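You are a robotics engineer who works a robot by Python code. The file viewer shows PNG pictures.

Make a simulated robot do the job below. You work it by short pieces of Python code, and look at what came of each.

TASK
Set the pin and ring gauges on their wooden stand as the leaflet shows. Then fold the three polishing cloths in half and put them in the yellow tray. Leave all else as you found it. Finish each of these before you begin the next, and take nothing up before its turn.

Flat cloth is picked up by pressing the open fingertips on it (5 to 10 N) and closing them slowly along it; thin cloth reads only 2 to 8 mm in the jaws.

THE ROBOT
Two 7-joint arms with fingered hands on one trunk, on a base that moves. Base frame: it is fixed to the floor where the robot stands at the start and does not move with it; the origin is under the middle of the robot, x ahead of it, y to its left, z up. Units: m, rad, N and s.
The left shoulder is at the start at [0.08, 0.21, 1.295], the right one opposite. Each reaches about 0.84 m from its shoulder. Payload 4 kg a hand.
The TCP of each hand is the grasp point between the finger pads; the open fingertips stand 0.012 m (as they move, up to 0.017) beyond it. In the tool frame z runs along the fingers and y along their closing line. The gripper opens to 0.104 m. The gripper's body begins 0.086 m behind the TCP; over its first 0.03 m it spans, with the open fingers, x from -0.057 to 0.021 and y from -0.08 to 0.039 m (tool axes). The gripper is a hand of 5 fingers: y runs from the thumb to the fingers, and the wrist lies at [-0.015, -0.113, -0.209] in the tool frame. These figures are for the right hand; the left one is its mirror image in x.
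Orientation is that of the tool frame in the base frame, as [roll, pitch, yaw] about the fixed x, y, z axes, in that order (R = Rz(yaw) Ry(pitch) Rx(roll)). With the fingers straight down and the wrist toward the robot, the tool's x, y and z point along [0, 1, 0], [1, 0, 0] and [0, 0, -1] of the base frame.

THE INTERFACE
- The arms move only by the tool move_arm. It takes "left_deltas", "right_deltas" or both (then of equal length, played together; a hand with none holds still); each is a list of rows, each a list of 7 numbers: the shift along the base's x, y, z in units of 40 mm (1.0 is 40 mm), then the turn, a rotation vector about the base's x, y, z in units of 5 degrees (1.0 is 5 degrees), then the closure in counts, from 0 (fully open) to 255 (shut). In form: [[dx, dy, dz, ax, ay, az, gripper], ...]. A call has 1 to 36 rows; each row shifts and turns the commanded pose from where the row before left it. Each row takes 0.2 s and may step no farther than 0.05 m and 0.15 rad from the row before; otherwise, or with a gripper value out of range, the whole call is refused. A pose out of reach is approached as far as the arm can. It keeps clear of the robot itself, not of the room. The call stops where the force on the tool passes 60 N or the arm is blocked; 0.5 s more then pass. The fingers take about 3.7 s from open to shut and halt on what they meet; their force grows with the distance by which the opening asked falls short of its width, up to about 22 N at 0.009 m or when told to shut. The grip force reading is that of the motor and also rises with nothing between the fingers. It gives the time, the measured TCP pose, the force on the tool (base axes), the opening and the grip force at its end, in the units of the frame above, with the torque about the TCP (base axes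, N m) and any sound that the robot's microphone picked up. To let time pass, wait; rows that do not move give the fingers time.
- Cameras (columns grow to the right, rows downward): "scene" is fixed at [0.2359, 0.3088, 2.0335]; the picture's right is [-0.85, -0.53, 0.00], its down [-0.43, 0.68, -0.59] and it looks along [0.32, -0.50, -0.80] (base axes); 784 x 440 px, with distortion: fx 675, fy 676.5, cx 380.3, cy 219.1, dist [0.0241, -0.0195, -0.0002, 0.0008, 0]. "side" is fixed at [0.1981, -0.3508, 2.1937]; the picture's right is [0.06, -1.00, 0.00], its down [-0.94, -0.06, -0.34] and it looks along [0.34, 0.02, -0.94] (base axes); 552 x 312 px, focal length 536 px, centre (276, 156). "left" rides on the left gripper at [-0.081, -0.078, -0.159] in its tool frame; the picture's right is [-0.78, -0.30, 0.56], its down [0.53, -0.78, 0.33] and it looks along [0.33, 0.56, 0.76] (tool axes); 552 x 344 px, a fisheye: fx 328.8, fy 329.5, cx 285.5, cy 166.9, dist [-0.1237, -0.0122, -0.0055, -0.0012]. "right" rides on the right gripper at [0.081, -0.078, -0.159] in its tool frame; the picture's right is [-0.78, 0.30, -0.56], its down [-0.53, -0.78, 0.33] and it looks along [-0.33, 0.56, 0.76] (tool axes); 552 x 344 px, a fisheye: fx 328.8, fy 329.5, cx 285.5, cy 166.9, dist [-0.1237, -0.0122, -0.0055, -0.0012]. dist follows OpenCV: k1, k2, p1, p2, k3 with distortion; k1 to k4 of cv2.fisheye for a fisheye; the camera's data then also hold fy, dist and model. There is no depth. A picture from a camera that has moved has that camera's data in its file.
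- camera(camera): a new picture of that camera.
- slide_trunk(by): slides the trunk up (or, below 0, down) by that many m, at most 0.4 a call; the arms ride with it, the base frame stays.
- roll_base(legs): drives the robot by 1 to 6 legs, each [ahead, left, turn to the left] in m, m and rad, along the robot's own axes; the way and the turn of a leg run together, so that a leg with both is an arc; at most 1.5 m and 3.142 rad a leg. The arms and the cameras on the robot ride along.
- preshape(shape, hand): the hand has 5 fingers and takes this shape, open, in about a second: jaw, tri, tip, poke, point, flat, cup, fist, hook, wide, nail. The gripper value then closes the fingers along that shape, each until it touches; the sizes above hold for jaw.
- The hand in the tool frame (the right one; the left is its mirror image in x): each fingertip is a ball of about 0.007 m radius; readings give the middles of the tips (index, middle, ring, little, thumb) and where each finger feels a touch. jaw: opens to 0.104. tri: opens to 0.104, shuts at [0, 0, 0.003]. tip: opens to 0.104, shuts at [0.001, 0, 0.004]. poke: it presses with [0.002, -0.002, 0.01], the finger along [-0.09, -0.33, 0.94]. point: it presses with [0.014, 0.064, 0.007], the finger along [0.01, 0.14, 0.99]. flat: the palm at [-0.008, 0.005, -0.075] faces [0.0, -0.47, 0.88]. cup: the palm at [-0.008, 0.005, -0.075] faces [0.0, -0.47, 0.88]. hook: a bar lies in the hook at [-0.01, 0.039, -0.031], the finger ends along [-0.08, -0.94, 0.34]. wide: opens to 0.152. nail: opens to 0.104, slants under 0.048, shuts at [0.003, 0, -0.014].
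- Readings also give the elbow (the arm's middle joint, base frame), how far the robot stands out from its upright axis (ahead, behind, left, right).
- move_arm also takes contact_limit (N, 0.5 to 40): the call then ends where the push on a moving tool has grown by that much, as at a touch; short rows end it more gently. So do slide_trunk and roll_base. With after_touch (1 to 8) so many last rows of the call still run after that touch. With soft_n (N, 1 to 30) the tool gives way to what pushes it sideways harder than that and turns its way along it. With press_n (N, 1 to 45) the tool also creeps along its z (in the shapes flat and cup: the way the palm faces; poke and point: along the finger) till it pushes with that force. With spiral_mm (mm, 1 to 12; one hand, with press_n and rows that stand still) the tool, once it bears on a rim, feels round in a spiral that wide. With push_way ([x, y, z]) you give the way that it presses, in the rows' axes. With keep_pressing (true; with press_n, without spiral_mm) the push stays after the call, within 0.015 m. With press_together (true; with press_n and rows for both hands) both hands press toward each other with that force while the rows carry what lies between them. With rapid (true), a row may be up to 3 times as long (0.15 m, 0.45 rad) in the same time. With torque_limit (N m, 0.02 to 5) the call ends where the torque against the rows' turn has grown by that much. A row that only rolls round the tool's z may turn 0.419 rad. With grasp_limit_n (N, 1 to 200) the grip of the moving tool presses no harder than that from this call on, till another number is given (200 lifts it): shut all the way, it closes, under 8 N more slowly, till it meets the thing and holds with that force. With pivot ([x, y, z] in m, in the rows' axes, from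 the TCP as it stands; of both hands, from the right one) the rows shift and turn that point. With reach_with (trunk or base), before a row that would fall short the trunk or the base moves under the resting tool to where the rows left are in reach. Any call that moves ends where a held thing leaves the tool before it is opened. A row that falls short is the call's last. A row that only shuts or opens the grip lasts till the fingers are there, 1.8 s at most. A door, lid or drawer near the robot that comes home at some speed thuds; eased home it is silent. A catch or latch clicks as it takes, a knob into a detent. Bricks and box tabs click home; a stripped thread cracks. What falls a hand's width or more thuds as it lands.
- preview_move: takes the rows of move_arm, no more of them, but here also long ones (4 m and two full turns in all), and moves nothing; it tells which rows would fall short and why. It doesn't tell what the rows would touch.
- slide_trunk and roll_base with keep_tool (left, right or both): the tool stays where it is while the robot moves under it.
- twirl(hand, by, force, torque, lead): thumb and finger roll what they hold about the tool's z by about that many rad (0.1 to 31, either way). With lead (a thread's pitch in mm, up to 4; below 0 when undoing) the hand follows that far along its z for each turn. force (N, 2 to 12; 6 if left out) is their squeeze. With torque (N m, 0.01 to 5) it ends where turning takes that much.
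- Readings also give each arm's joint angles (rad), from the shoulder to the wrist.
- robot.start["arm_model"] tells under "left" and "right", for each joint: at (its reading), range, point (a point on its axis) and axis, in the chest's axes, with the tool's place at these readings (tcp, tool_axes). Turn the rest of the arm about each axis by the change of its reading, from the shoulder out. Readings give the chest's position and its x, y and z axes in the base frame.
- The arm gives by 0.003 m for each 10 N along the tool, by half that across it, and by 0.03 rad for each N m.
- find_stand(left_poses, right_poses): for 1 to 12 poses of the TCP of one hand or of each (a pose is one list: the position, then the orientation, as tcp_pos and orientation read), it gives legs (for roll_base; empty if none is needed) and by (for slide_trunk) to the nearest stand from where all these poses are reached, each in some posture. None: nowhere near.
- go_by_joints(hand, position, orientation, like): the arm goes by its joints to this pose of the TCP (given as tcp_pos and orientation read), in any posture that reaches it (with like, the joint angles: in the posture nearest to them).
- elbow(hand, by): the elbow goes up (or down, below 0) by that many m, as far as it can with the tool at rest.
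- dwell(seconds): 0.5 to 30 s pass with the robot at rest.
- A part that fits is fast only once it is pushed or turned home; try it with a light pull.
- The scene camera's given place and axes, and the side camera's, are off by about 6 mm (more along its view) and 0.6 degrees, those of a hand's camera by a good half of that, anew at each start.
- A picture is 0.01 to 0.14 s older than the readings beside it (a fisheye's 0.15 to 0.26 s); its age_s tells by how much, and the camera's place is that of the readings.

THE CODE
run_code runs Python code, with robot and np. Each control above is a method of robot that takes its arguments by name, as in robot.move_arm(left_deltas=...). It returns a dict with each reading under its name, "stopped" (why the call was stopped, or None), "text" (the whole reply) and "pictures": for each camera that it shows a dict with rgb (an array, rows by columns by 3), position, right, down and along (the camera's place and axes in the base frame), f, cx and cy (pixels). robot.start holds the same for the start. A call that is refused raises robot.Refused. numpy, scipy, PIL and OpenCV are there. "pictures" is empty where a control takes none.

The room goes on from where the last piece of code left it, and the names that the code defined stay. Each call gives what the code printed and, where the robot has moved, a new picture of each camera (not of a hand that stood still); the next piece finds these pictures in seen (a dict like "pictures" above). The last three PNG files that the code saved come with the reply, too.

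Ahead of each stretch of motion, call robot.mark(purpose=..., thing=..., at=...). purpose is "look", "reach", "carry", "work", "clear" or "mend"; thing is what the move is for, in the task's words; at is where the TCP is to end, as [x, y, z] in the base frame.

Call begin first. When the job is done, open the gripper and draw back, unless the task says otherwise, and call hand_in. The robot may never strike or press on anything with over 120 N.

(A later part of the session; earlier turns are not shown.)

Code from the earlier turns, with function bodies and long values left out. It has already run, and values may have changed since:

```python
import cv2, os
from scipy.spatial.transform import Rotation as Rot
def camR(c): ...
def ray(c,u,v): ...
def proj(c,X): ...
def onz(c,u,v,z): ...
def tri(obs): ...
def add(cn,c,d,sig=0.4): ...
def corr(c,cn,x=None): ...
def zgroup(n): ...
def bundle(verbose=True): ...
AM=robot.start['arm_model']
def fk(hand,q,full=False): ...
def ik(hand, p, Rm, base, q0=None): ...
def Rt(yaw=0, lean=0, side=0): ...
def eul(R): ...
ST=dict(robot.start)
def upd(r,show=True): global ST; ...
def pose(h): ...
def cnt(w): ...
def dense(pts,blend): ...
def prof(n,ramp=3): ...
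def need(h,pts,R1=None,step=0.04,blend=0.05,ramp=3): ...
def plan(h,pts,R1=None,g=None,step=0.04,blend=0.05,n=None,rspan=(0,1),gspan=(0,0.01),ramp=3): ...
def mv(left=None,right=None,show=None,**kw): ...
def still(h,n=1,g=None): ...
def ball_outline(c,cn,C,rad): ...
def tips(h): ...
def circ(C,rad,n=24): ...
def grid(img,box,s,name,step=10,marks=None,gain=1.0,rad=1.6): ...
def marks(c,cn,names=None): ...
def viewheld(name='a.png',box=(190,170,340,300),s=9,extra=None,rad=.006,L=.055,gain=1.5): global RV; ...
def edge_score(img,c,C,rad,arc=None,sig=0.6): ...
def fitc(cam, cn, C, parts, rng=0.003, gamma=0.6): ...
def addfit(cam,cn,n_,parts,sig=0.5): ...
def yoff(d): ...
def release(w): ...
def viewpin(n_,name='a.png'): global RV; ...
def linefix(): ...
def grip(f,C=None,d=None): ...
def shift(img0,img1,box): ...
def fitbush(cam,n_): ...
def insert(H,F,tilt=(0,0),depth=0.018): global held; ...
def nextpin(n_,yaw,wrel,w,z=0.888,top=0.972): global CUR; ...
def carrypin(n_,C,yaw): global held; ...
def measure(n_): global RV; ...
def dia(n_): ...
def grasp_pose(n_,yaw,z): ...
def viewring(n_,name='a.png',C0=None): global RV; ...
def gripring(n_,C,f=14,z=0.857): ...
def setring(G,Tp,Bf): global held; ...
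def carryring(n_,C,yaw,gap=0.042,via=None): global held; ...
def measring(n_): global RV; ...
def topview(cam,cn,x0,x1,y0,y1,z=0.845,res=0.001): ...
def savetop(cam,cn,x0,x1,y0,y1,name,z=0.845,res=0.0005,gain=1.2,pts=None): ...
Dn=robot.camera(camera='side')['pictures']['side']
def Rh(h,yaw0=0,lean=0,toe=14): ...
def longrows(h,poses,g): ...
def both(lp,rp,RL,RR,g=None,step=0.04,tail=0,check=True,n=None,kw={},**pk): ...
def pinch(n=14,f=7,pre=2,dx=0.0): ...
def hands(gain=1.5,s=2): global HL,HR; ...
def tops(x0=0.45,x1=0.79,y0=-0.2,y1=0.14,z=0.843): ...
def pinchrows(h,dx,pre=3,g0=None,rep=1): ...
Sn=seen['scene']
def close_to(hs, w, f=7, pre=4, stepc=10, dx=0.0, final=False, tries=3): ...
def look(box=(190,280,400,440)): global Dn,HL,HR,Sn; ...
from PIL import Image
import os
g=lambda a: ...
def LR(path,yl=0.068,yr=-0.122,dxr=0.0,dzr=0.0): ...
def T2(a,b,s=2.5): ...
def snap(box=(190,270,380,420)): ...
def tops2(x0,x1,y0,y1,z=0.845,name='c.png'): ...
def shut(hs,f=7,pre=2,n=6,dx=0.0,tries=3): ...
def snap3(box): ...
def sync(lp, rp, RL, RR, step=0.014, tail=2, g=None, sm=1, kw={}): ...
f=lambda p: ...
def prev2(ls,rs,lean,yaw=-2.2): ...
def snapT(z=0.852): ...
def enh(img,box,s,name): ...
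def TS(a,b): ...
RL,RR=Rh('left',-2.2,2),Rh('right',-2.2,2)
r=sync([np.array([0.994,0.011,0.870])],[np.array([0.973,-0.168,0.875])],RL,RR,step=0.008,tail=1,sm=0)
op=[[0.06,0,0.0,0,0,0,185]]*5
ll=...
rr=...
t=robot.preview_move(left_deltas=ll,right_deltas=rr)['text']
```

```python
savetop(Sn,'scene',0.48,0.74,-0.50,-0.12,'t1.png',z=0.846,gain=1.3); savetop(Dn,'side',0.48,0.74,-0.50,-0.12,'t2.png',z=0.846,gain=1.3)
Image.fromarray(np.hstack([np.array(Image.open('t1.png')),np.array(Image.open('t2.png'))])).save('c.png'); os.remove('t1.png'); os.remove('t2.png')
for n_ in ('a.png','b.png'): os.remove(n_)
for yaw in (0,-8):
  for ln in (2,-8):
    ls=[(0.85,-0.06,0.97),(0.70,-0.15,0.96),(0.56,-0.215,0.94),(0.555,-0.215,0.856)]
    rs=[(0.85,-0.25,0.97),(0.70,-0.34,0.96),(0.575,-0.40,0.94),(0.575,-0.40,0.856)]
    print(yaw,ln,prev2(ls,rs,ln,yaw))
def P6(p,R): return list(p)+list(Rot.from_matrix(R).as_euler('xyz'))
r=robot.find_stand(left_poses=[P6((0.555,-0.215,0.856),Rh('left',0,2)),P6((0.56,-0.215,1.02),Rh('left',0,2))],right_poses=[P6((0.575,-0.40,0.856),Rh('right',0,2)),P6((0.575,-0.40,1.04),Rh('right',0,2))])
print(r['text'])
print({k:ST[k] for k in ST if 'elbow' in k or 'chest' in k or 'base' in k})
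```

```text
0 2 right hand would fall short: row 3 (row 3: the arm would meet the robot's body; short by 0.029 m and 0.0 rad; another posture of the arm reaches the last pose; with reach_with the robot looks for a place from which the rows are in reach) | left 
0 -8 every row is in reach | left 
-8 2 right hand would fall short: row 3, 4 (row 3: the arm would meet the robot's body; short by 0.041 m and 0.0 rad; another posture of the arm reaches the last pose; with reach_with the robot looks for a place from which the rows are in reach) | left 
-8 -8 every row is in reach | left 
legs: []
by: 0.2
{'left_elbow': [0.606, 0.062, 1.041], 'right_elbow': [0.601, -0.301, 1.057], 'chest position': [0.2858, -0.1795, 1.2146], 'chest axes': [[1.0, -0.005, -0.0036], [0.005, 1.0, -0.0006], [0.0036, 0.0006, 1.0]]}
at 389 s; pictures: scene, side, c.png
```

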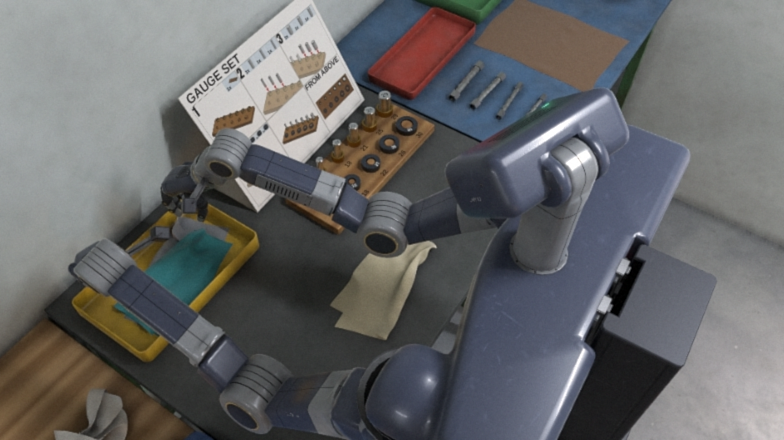

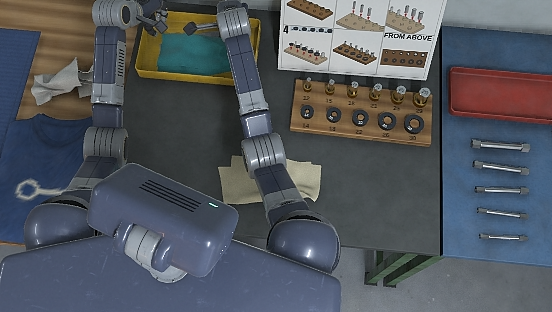

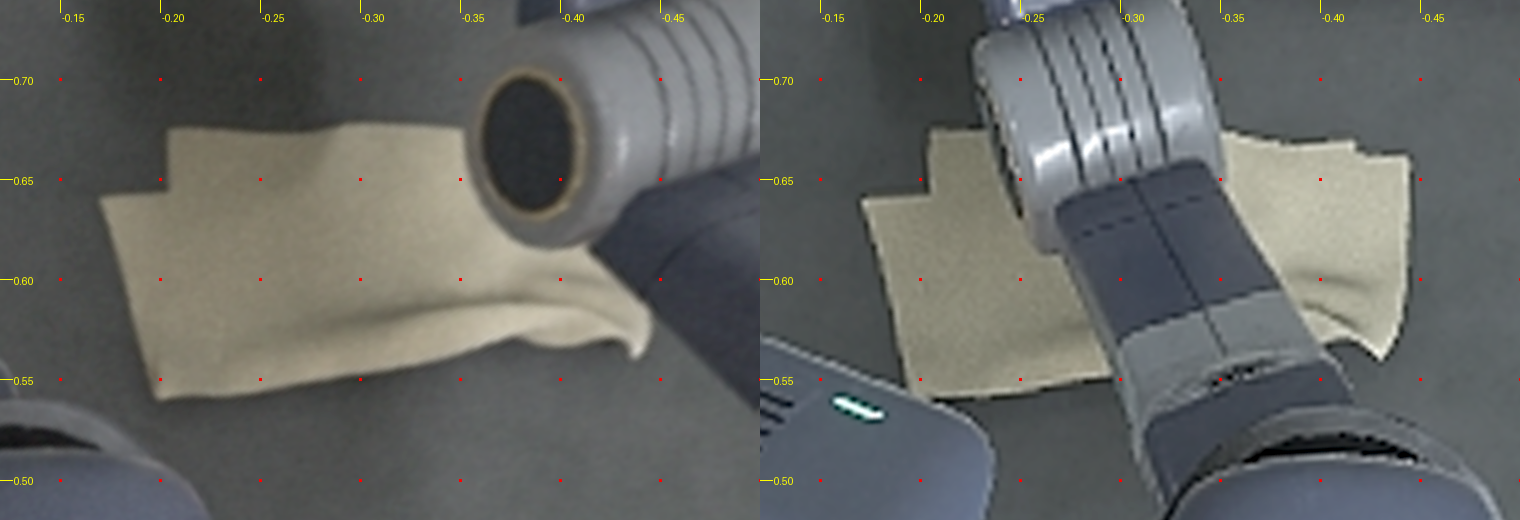

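```python
print(ST['left_joint angles'],ST['right_joint angles'],ST['stands out'],ST['trunk travel left (down, up)'])
for cz in (1.215,1.26,1.295,1.34):
    b=(0.2858,-0.1795,-0.005,cz)
    print('chest',cz)
    for nm,h,p,ln in [('pick','left',(0.555,-0.215,0.856),-3),('pick','right',(0.575,-0.40,0.856),-3),('lift','right',(0.62,-0.38,1.0),-3),('td','left',(1.045,0.008,0.97),10),('td','right',(1.045,-0.175,1.0),10),('fin','left',(0.96,0.008,0.885),2),('fin','right',(0.99,-0.175,0.885),2)]:
        q,e,el=ik(h,p,Rh(h,0,ln),b,ST[h+'_joint angles'])
        print('  ',nm,h,np.round(q,2),round(e,4),np.round(el,3))
print(np.round(AM['right']['range'],2))
```

```text
[0.127, 1.021, -0.15, 0.93, 0.311, -1.286, -0.269] [-0.356, 1.087, 0.058, 0.796, -0.127, -1.203, 0.106] [0.77, 0.27, 0.3, 0.29] [-0.59, 0.25]
chest 1.215
   pick left [-0.41 -0.06 -0.7   2.09 -0.47 -1.61  0.74] 0.0 [0.34  0.056 0.917]
   pick right [-0.09 -0.49  0.36  2.35  0.42 -1.34 -0.41] 0.0 [ 0.204 -0.396  0.96 ]
   lift right [-0.98  1.08  1.38  2.45 -0.71 -2.01 -1.31] 0.0 [ 0.492 -0.161  1.07 ]
   td left [ 0.1   1.09 -0.15  0.76  0.29 -1.04 -0.27] 0.0 [0.62  0.057 1.059]
   td right [-0.32  1.26  0.04  0.53 -0.13 -0.97  0.06] 0.0 [ 0.627 -0.301  1.104]
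   fin left [ 0.13  0.79 -0.16  1.06  0.26 -1.18 -0.23] 0.0 [0.563 0.059 0.991]
   fin right [-0.35  1.02  0.06  0.65 -0.1  -0.99  0.07] 0.0 [ 0.593 -0.306  1.042]
chest 1.26
   pick left [-0.37 -0.16 -0.68  1.99 -0.51 -1.41  0.75] 0.0 [0.309 0.066 0.967]
   pick right [-0.14 -0.57  0.34  2.23  0.42 -1.13 -0.41] 0.0 [ 0.186 -0.407  1.018]
   lift right [-0.1   0.09  0.3   2.43  0.25 -1.96 -0.29] 0.0 [ 0.37  -0.383  0.96 ]
   td left [ 0.09  1.03 -0.15  0.7   0.3  -0.93 -0.3 ] 0.0 [0.611 0.055 1.09 ]
   td right [-0.32  1.2   0.04  0.49 -0.13 -0.87  0.07] 0.0 [ 0.621 -0.303  1.133]
   fin left [ 0.13  0.75 -0.16  0.98  0.27 -1.05 -0.26] 0.0 [0.552 0.057 1.027]
   fin right [-0.34  1.    0.06  0.54 -0.11 -0.86  0.09] 0.0 [ 0.59  -0.308  1.081]
chest 1.295
   pick left [-0.34 -0.22 -0.67  1.89 -0.53 -1.27  0.77] 0.0 [0.294 0.069 1.005]
   pick right [-0.19 -0.6   0.33  2.12  0.42 -1.   -0.41] 0.0 [ 0.18  -0.417  1.058]
   lift right [-0.12 -0.08  0.3   2.39  0.27 -1.75 -0.3 ] 0.0 [ 0.319 -0.388  0.998]
   td left [ 0.09  1.   -0.14  0.64  0.31 -0.84 -0.32] 0.0 [0.606 0.053 1.117]
   td right [-0.32  1.17  0.04  0.42 -0.14 -0.78  0.08] 0.0 [ 0.618 -0.305  1.161]
   fin left [ 0.12  0.73 -0.16  0.89  0.28 -0.95 -0.29] 0.0 [0.547 0.055 1.058]
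   fin right [-0.34  1.    0.06  0.41 -0.12 -0.74  0.1 ] 0.0 [ 0.591 -0.308  1.118]
chest 1.34
   pick left [-0.3  -0.25 -0.66  1.76 -0.56 -1.11  0.81] 0.0 [0.283 0.069 1.053]
   pick right [-0.25 -0.6   0.33  1.97  0.43 -0.84 -0.41] 0.0 [ 0.181 -0.429  1.104]
   lift right [-0.14 -0.24  0.29  2.3   0.28 -1.51 -0.3 ] 0.0 [ 0.272 -0.396  1.054]
   td left [ 0.08  0.99 -0.14  0.52  0.34 -0.71 -0.38] 0.0 [0.603 0.051 1.159]
   td right [-0.32  1.16  0.03  0.28 -0.15 -0.64  0.11] 0.0 [ 0.617 -0.306  1.204]
   fin left [ 0.11  0.72 -0.16  0.75  0.3  -0.81 -0.33] 0.0 [0.546 0.053 1.101]
   fin right [-0.33  1.08  0.04  0.11 -0.15 -0.52  0.15] 0.0 [ 0.604 -0.307  1.182]
[[-1.87  1.87]
 [-1.15  2.16]
 [-2.57  2.57]
 [ 0.03  2.57]
 [-2.86  2.86]
 [-2.01  2.01]
 [-3.    3.  ]]
at 389 s; pictures: none, as the robot has not moved
```

```python
robot.mark(purpose='reach',thing='cream polishing cloth',at=[0.555,-0.218,0.856])
upd(robot.slide_trunk(by=0.07),False)
RL,RR=Rh('left',2,-3),Rh('right',2,-3)
lp=[np.array([0.75,-0.085,1.0]),np.array([0.557,-0.218,0.93])]
rp=[np.array([0.76,-0.275,1.0]),np.array([0.575,-0.402,0.93])]
r=both(lp,rp,RL,RR,g=cnt(0.044),step=0.04,blend=0.1,gspan=(0.3,0.8))
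if r:
    print(ST['left_elbow'],ST['right_elbow'],ST['chest position'])
    snap((300,210,460,360)); tops2(0.48,0.74,-0.50,-0.12,z=0.846)
```

```text
stopped: None | t 394.6
left [ 0.5557 -0.2186  0.9317] [-3.094  0.01   1.365] F [0.9, -0.3, -0.3] T [0.3, 0.17, -0.04] w 0.0439 gf 0.0
right [ 0.5742 -0.4017  0.9304] [-3.091 -0.009  1.858] F [-0.6, 0.0, 2.2] T [0.09, 0.1, -0.13] w 0.0433 gf 0.0
   left joints allow a turn about the tool's z of : [4.538, -0.349]
   right joints allow a turn about the tool's z of : [1.571, -0.698]
   stops so far : 1, the hardest at 91 N
[0.349, 0.05, 0.985] [0.209, -0.396, 1.025] [0.2825, -0.1808, 1.2847]
at 395 s; pictures: scene, right, left, side, a.png, b.png, c.png
```

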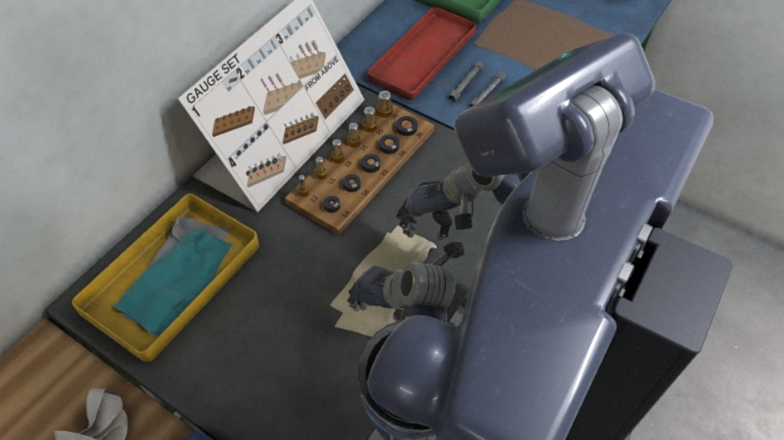

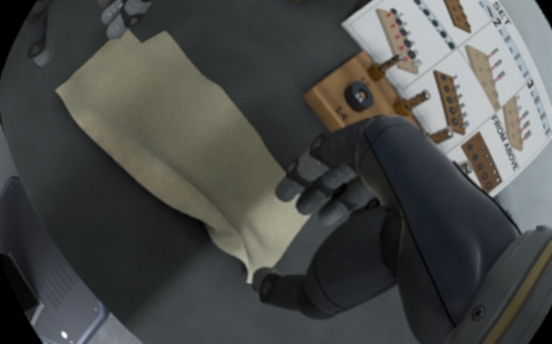

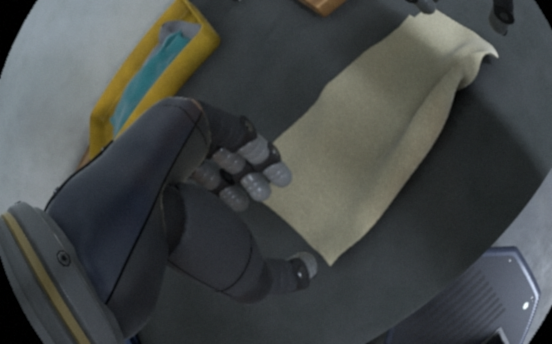

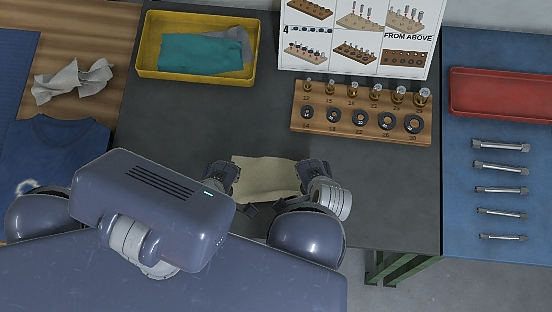

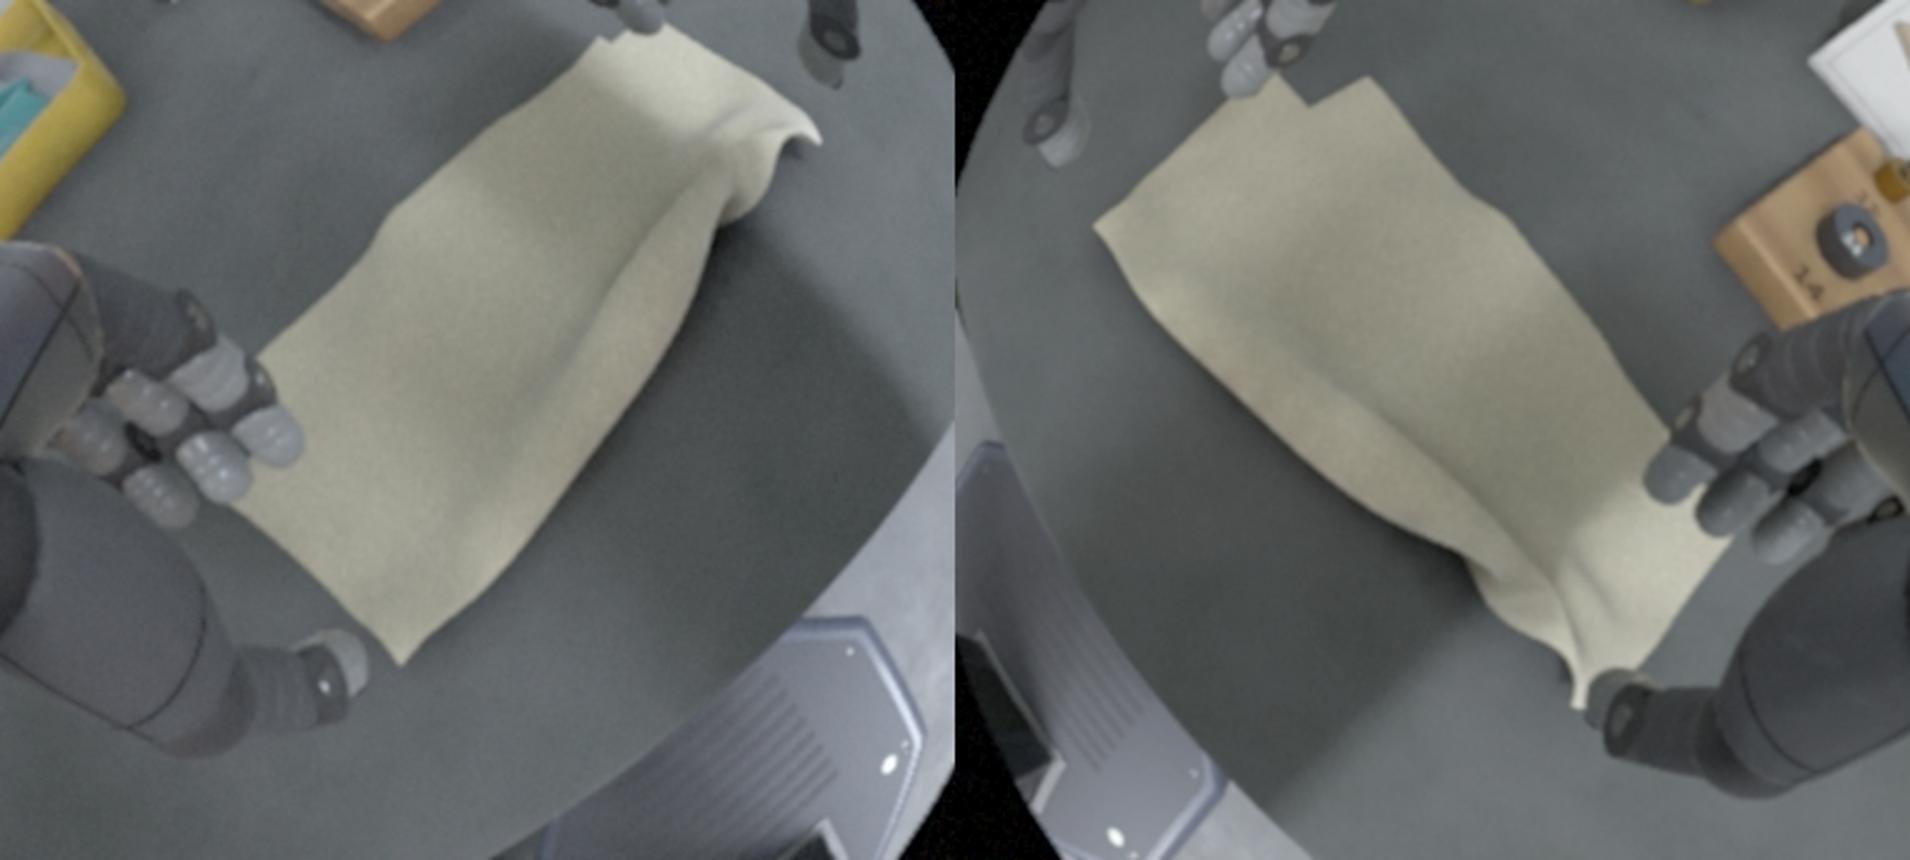

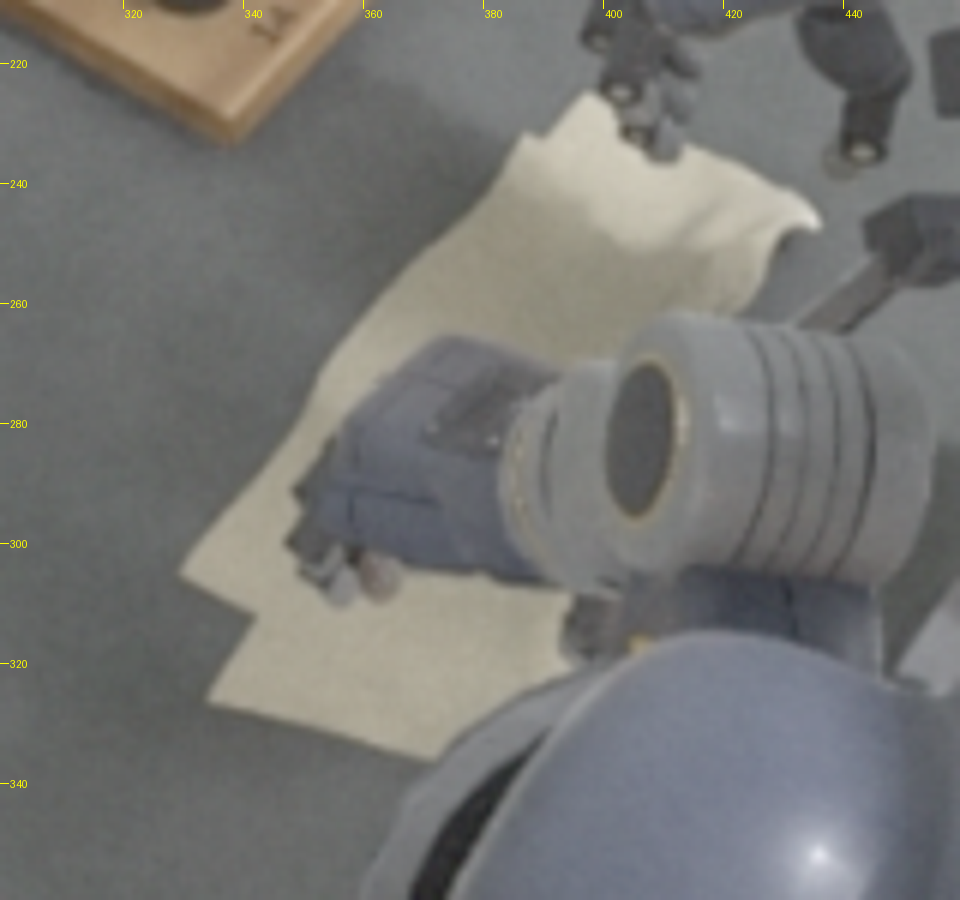

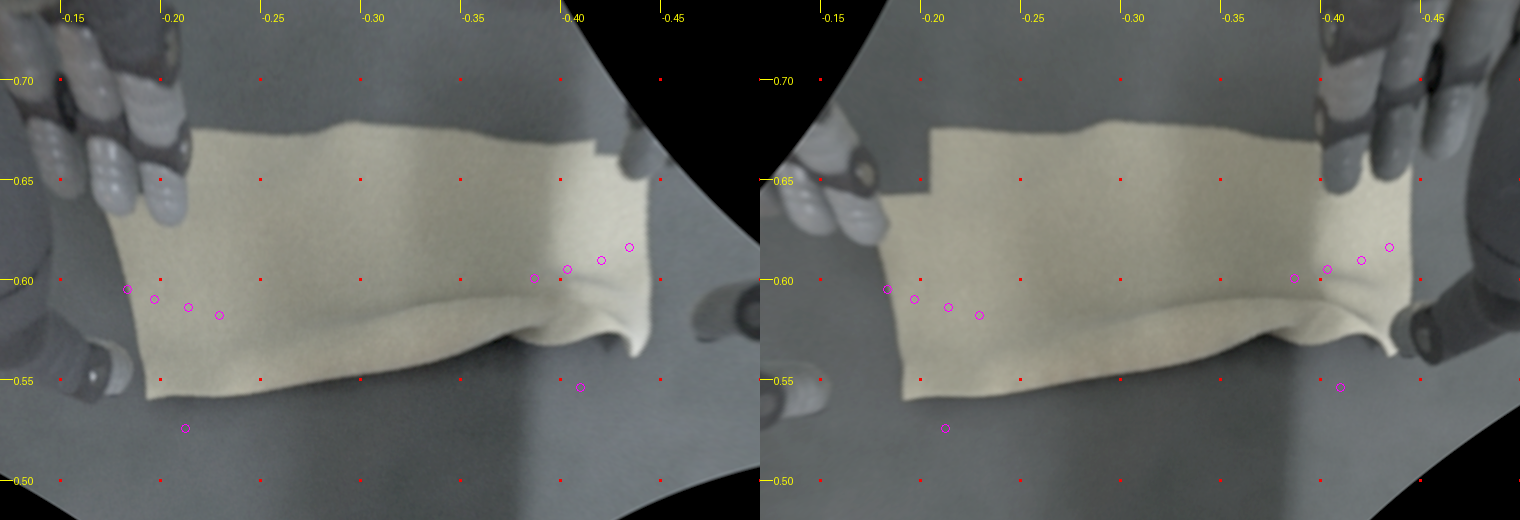

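```python
print('Ltip',TS((401,666),(1093,226)))
print('Rtip',TS((822,143),(1579,710)))
print('notch',TS((722,225),(1468,560)))
print('bulge',TS((760,200),(1510,625)))
print('NR',TS((600,38),(1700,470)))
def enh2(img,box,s,name,lo=None,hi=None):
    a=img[box[1]:box[3],box[0]:box[2]].astype(np.float32).mean(2)
    a=cv2.GaussianBlur(a,(0,0),0.8)
    b=a-0.8*cv2.GaussianBlur(a,(0,0),12)
    m=a>np.percentile(a,60)
    lo,hi=np.percentile(b[m],1),np.percentile(b[m],99)
    b=np.clip((b-lo+2)/(hi-lo+2),0,1)*255
    Image.fromarray(b.astype(np.uint8)).resize(((box[2]-box[0])*s,(box[3]-box[1])*s),Image.BICUBIC).save(name)
enh2(HL['rgb'],(250,0,510,280),4,'a.png'); enh2(HR['rgb'],(45,20,320,300),4,'b.png')
enh(HL['rgb'],(410,0,510,110),10,'c.png')
```

```text
Ltip (array([ 0.539 , -0.1949,  0.8507]), array([0.26, 0.26]))
Rtip (array([ 0.5627, -0.4384,  0.8439]), array([0.63, 0.73]))
notch (array([ 0.573 , -0.3757,  0.8463]), array([1.11, 1.22]))
bulge (array([ 0.5754, -0.405 ,  0.825 ]), array([0.19, 0.21]))
NR (array([ 0.6724, -0.4196,  0.8404]), array([0.63, 0.68]))
at 395 s; pictures: a.png, b.png, c.png
```

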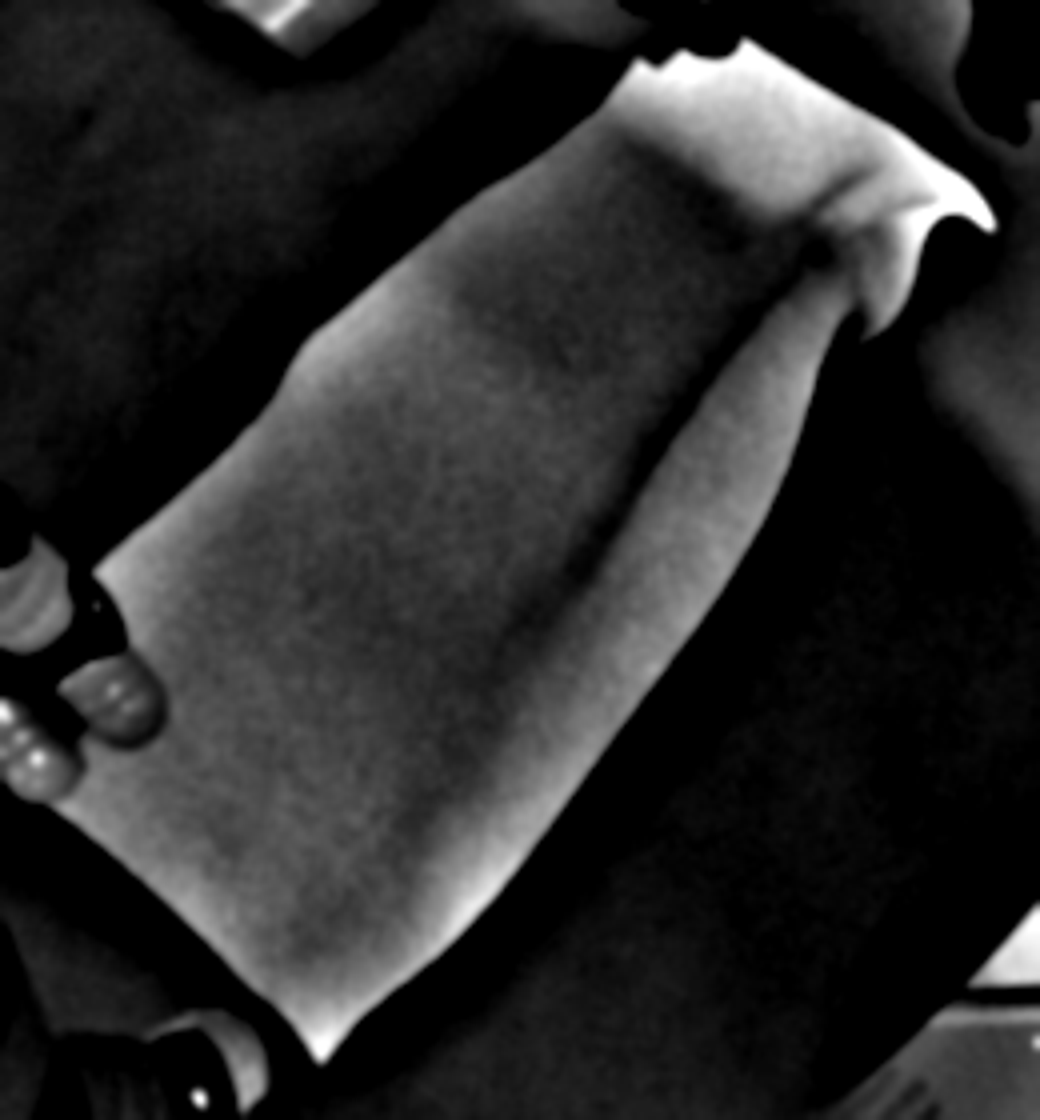

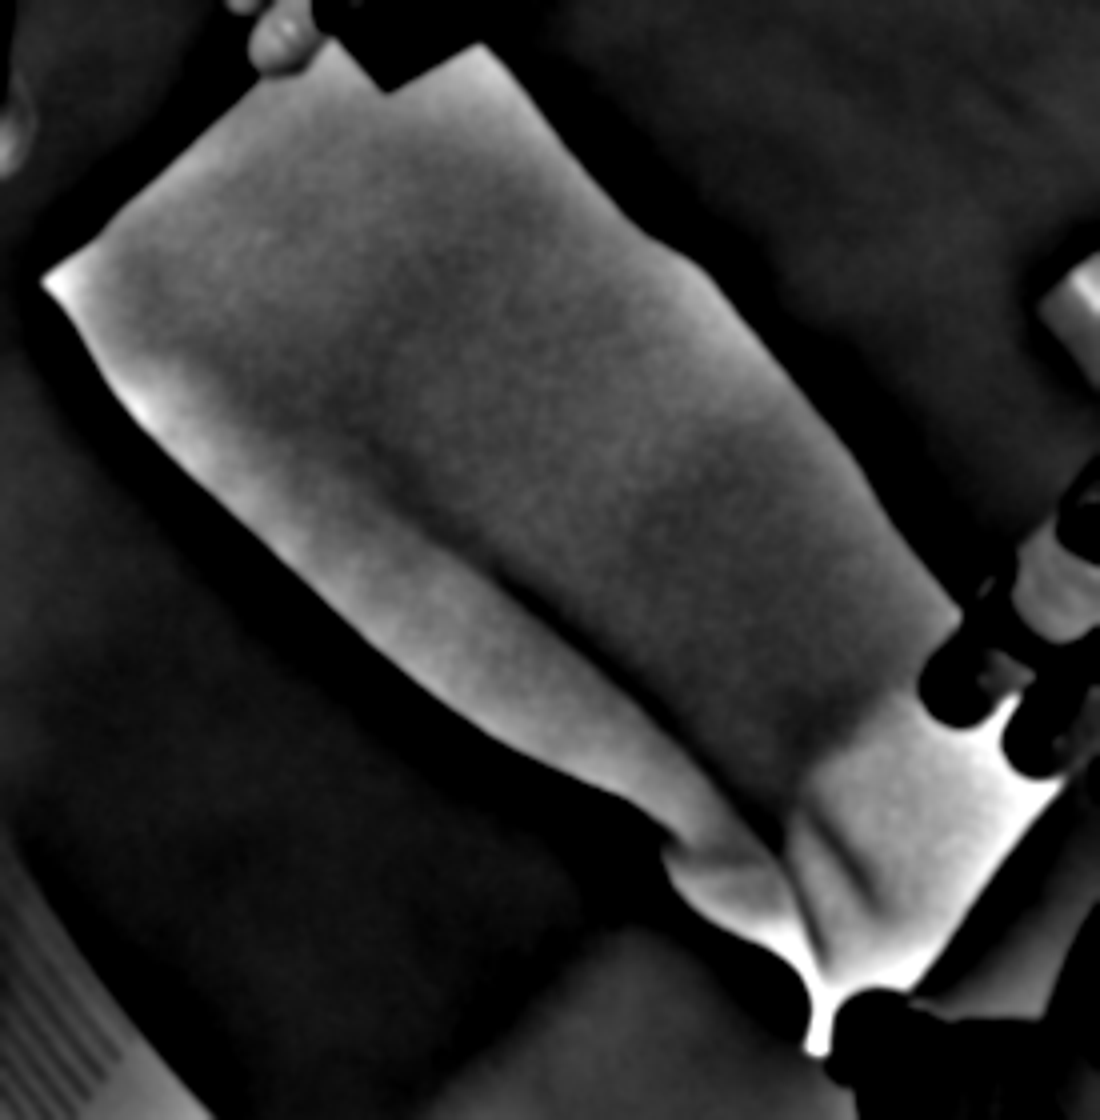

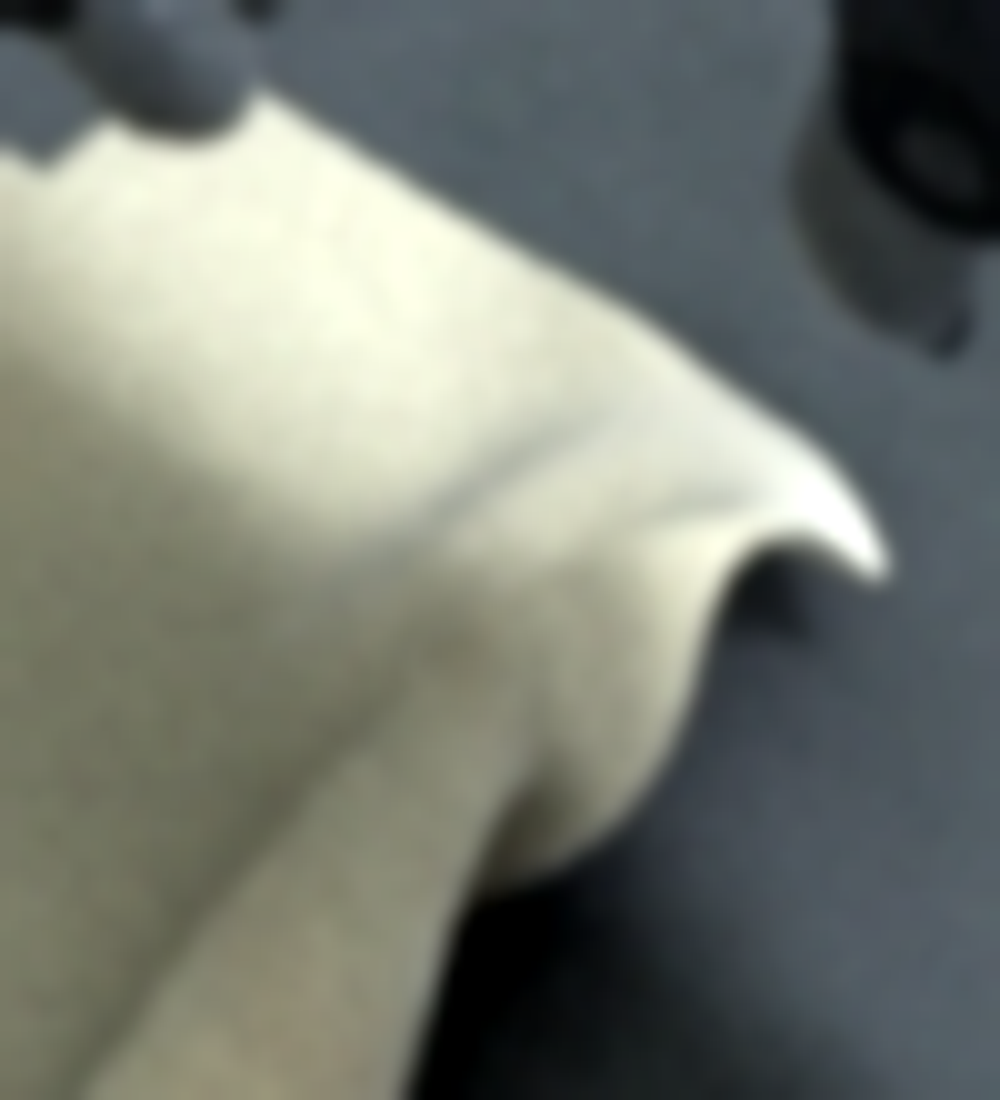

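```python
L=np.array([0.553,-0.221,0.8558]); Rr=np.array([0.574,-0.401,0.8562])
robot.mark(purpose='reach',thing='cream polishing cloth',at=list(L))
RL,RR=Rh('left',3,0),Rh('right',3,0)
r=both([L+[0,0,0.03],L],[Rr+[0,0,0.03],Rr],RL,RR,step=0.02,tail=1,blend=0.03,rspan=(0.2,0.9))
if r:
    print(np.round(tips('left'),4)); print(np.round(tips('right'),4))
    snap((300,210,460,360)); tops2(0.48,0.74,-0.50,-0.12,z=0.846)
```

```text
stopped: None | t 397.1
left [ 0.5538 -0.22    0.8551] [-3.138  0.003  1.372] F [0.0, -1.0, 0.9] T [0.24, 0.18, -0.02] w 0.044 gf 0.0
right [ 0.5732 -0.401   0.856 ] [-3.136 -0.002  1.869] F [0.2, 0.2, 0.7] T [-0.02, 0.03, 0.1] w 0.0433 gf 0.0
   left joints allow a turn about the tool's z of : [4.712, -0.873]
   right joints allow a turn about the tool's z of : [0.524, -1.222]
   stops so far : 1, the hardest at 91 N
[[ 0.5808 -0.2312  0.8505]
 [ 0.5843 -0.2153  0.8508]
 [ 0.5883 -0.1984  0.8535]
 [ 0.5926 -0.1846  0.8669]
 [ 0.5237 -0.2145  0.8515]]
[[ 0.5998 -0.3863  0.8524]
 [ 0.6045 -0.4027  0.852 ]
 [ 0.6088 -0.4196  0.8548]
 [ 0.6152 -0.4336  0.8679]
 [ 0.5455 -0.4098  0.8531]]
at 397 s; pictures: scene, right, left, side, a.png, b.png, c.png
```

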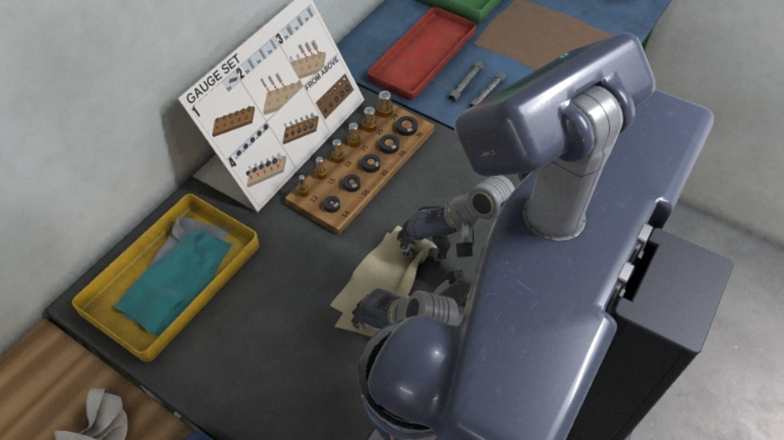

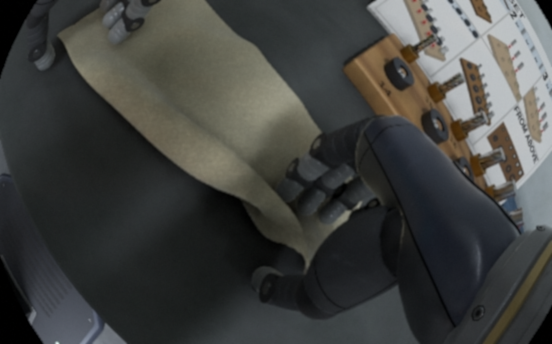

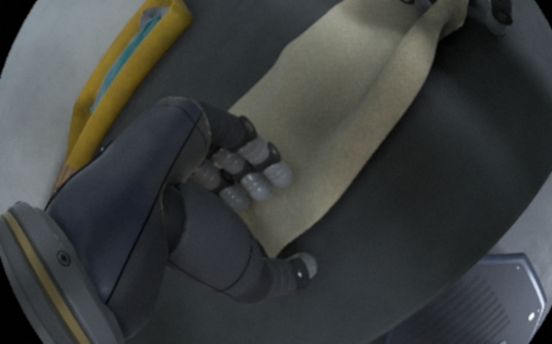

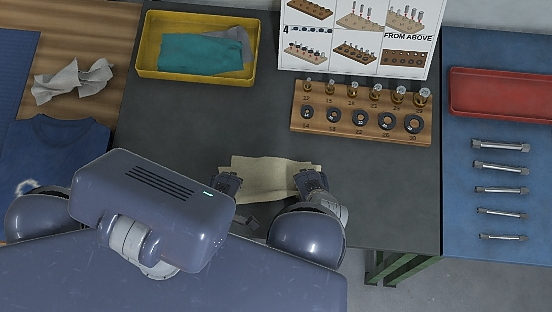

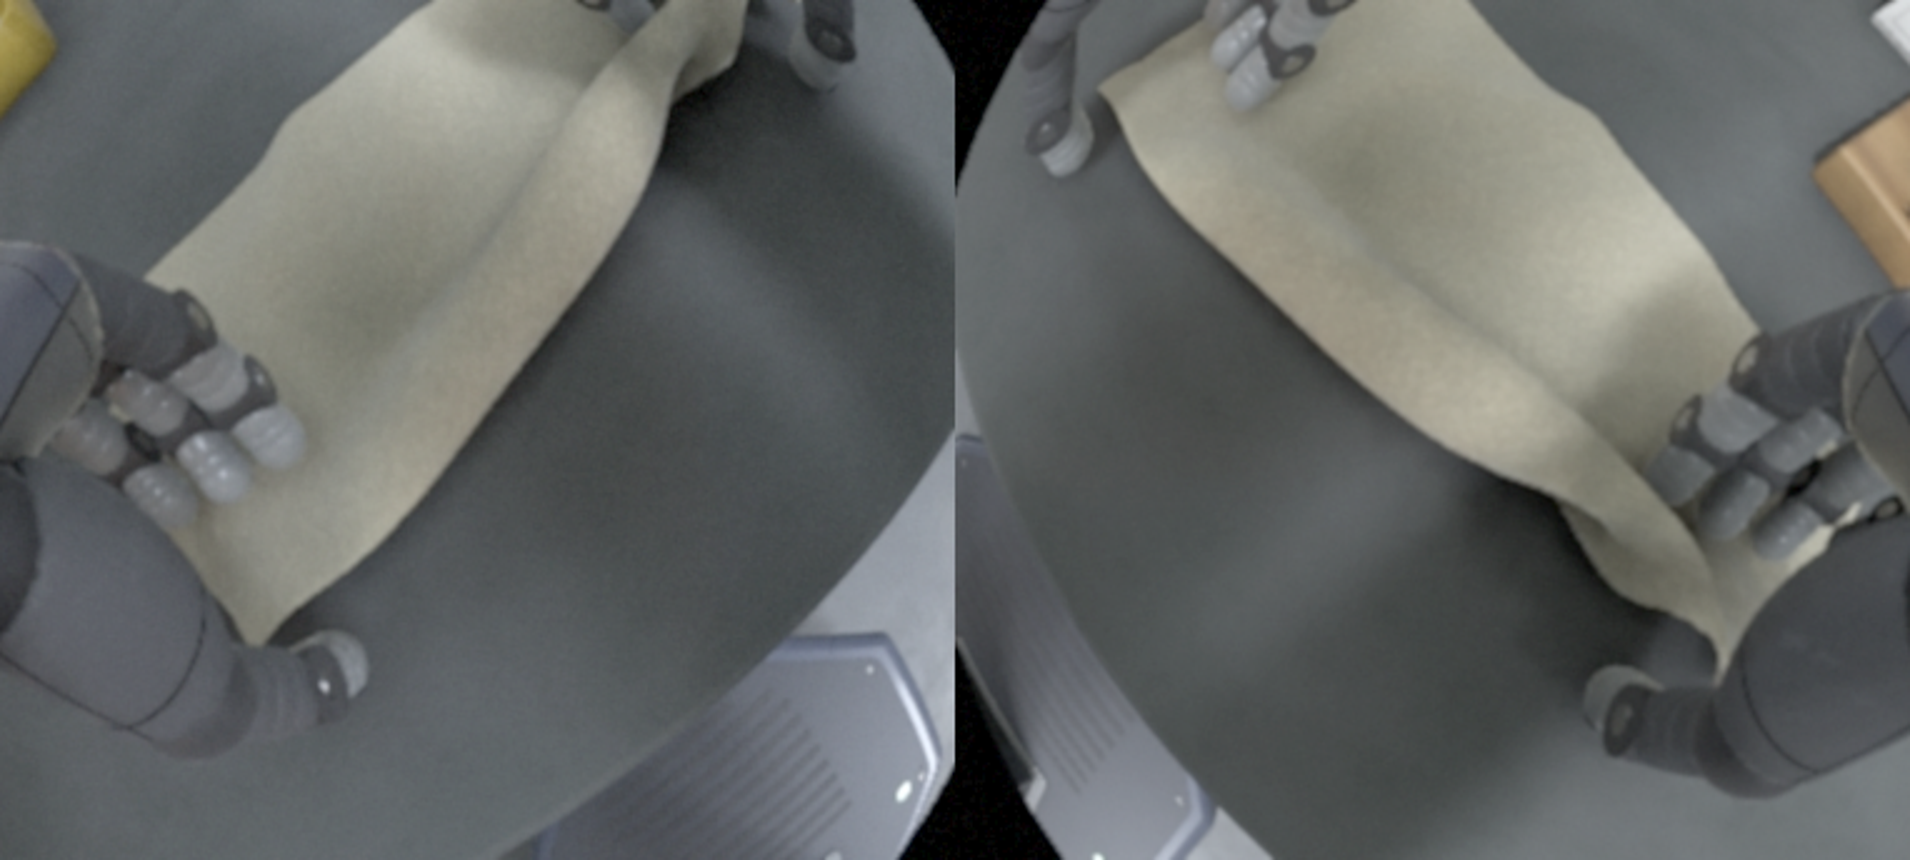

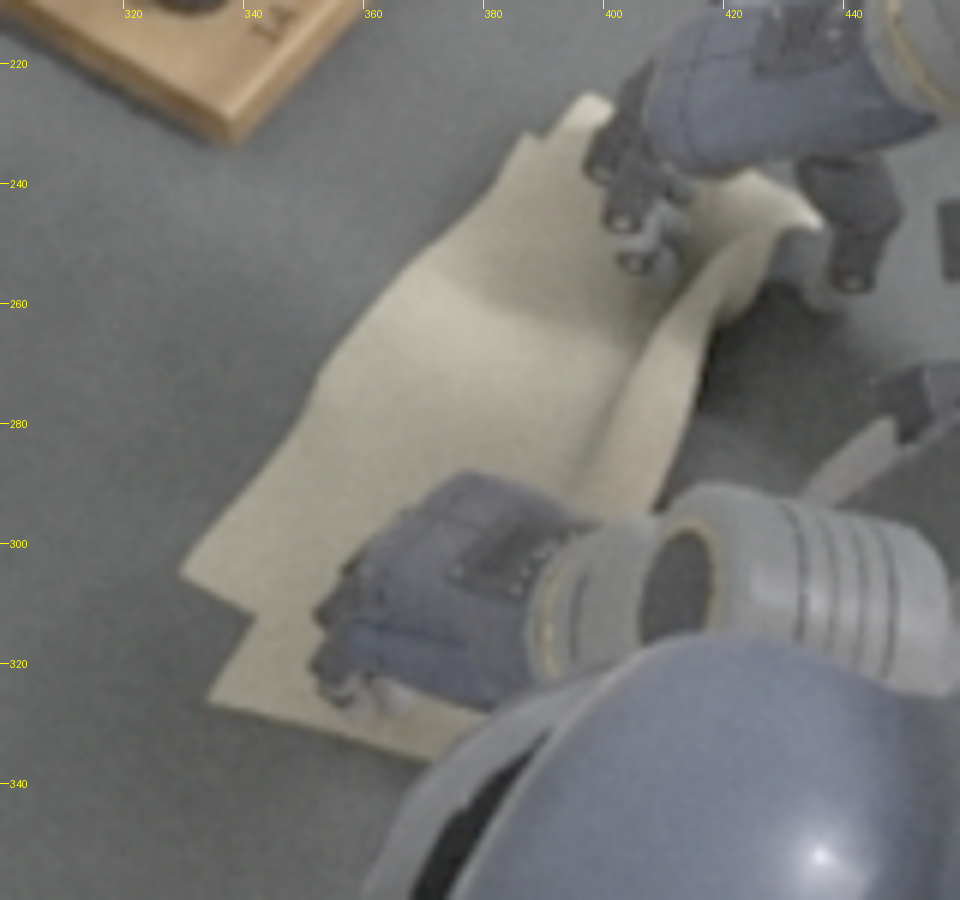

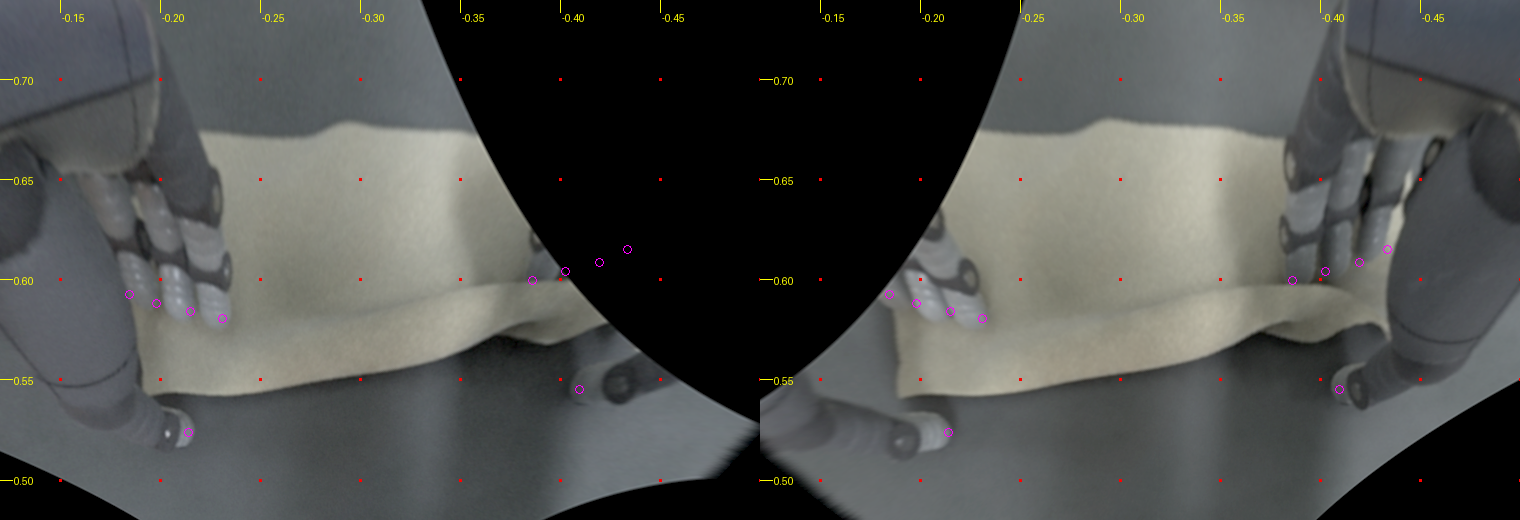

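```python
robot.mark(purpose='reach',thing='cream polishing cloth',at=list(L))
c=[[0,0,0,0,0,0,gv] for gv in (175,198,221)]
c+=[[0,0,0.025,0,0,0,240],[0,0,0.04,0,0,0,255],[0,0,0.04,0,0,0,255],[0,0,0.05,0,0,0,255],[0,0,0.05,0,0,0,255],[0,0,0.1,0,0,0,255]]
r=mv(c,c)
snap((300,210,460,360)); tops2(0.48,0.74,-0.50,-0.12,z=0.846)
```

```text
stopped: stopped in row 9 (left hand): the held thing left the tool; the commanded pose is now the measured one | t 400.6
left [ 0.5534 -0.2199  0.8677] [-3.138  0.003  1.372] F [0.2, -1.3, -0.4] T [0.34, 0.11, -0.01] w 0.0 gf 5.1
right [ 0.5737 -0.4011  0.8683] [-3.136 -0.002  1.869] F [1.0, 0.2, 0.8] T [0.1, 0.31, -0.08] w 0.0035 gf 21.8
   left joints allow a turn about the tool's z of : [4.712, -0.698]
   right joints allow a turn about the tool's z of : [0.698, -1.222]
   stops so far : 1, the hardest at 91 N
   stopped in row 9 (left hand) : the held thing left the tool; the commanded pose is now the measured one
at 401 s; pictures: scene, right, left, side, a.png, b.png, c.png
```

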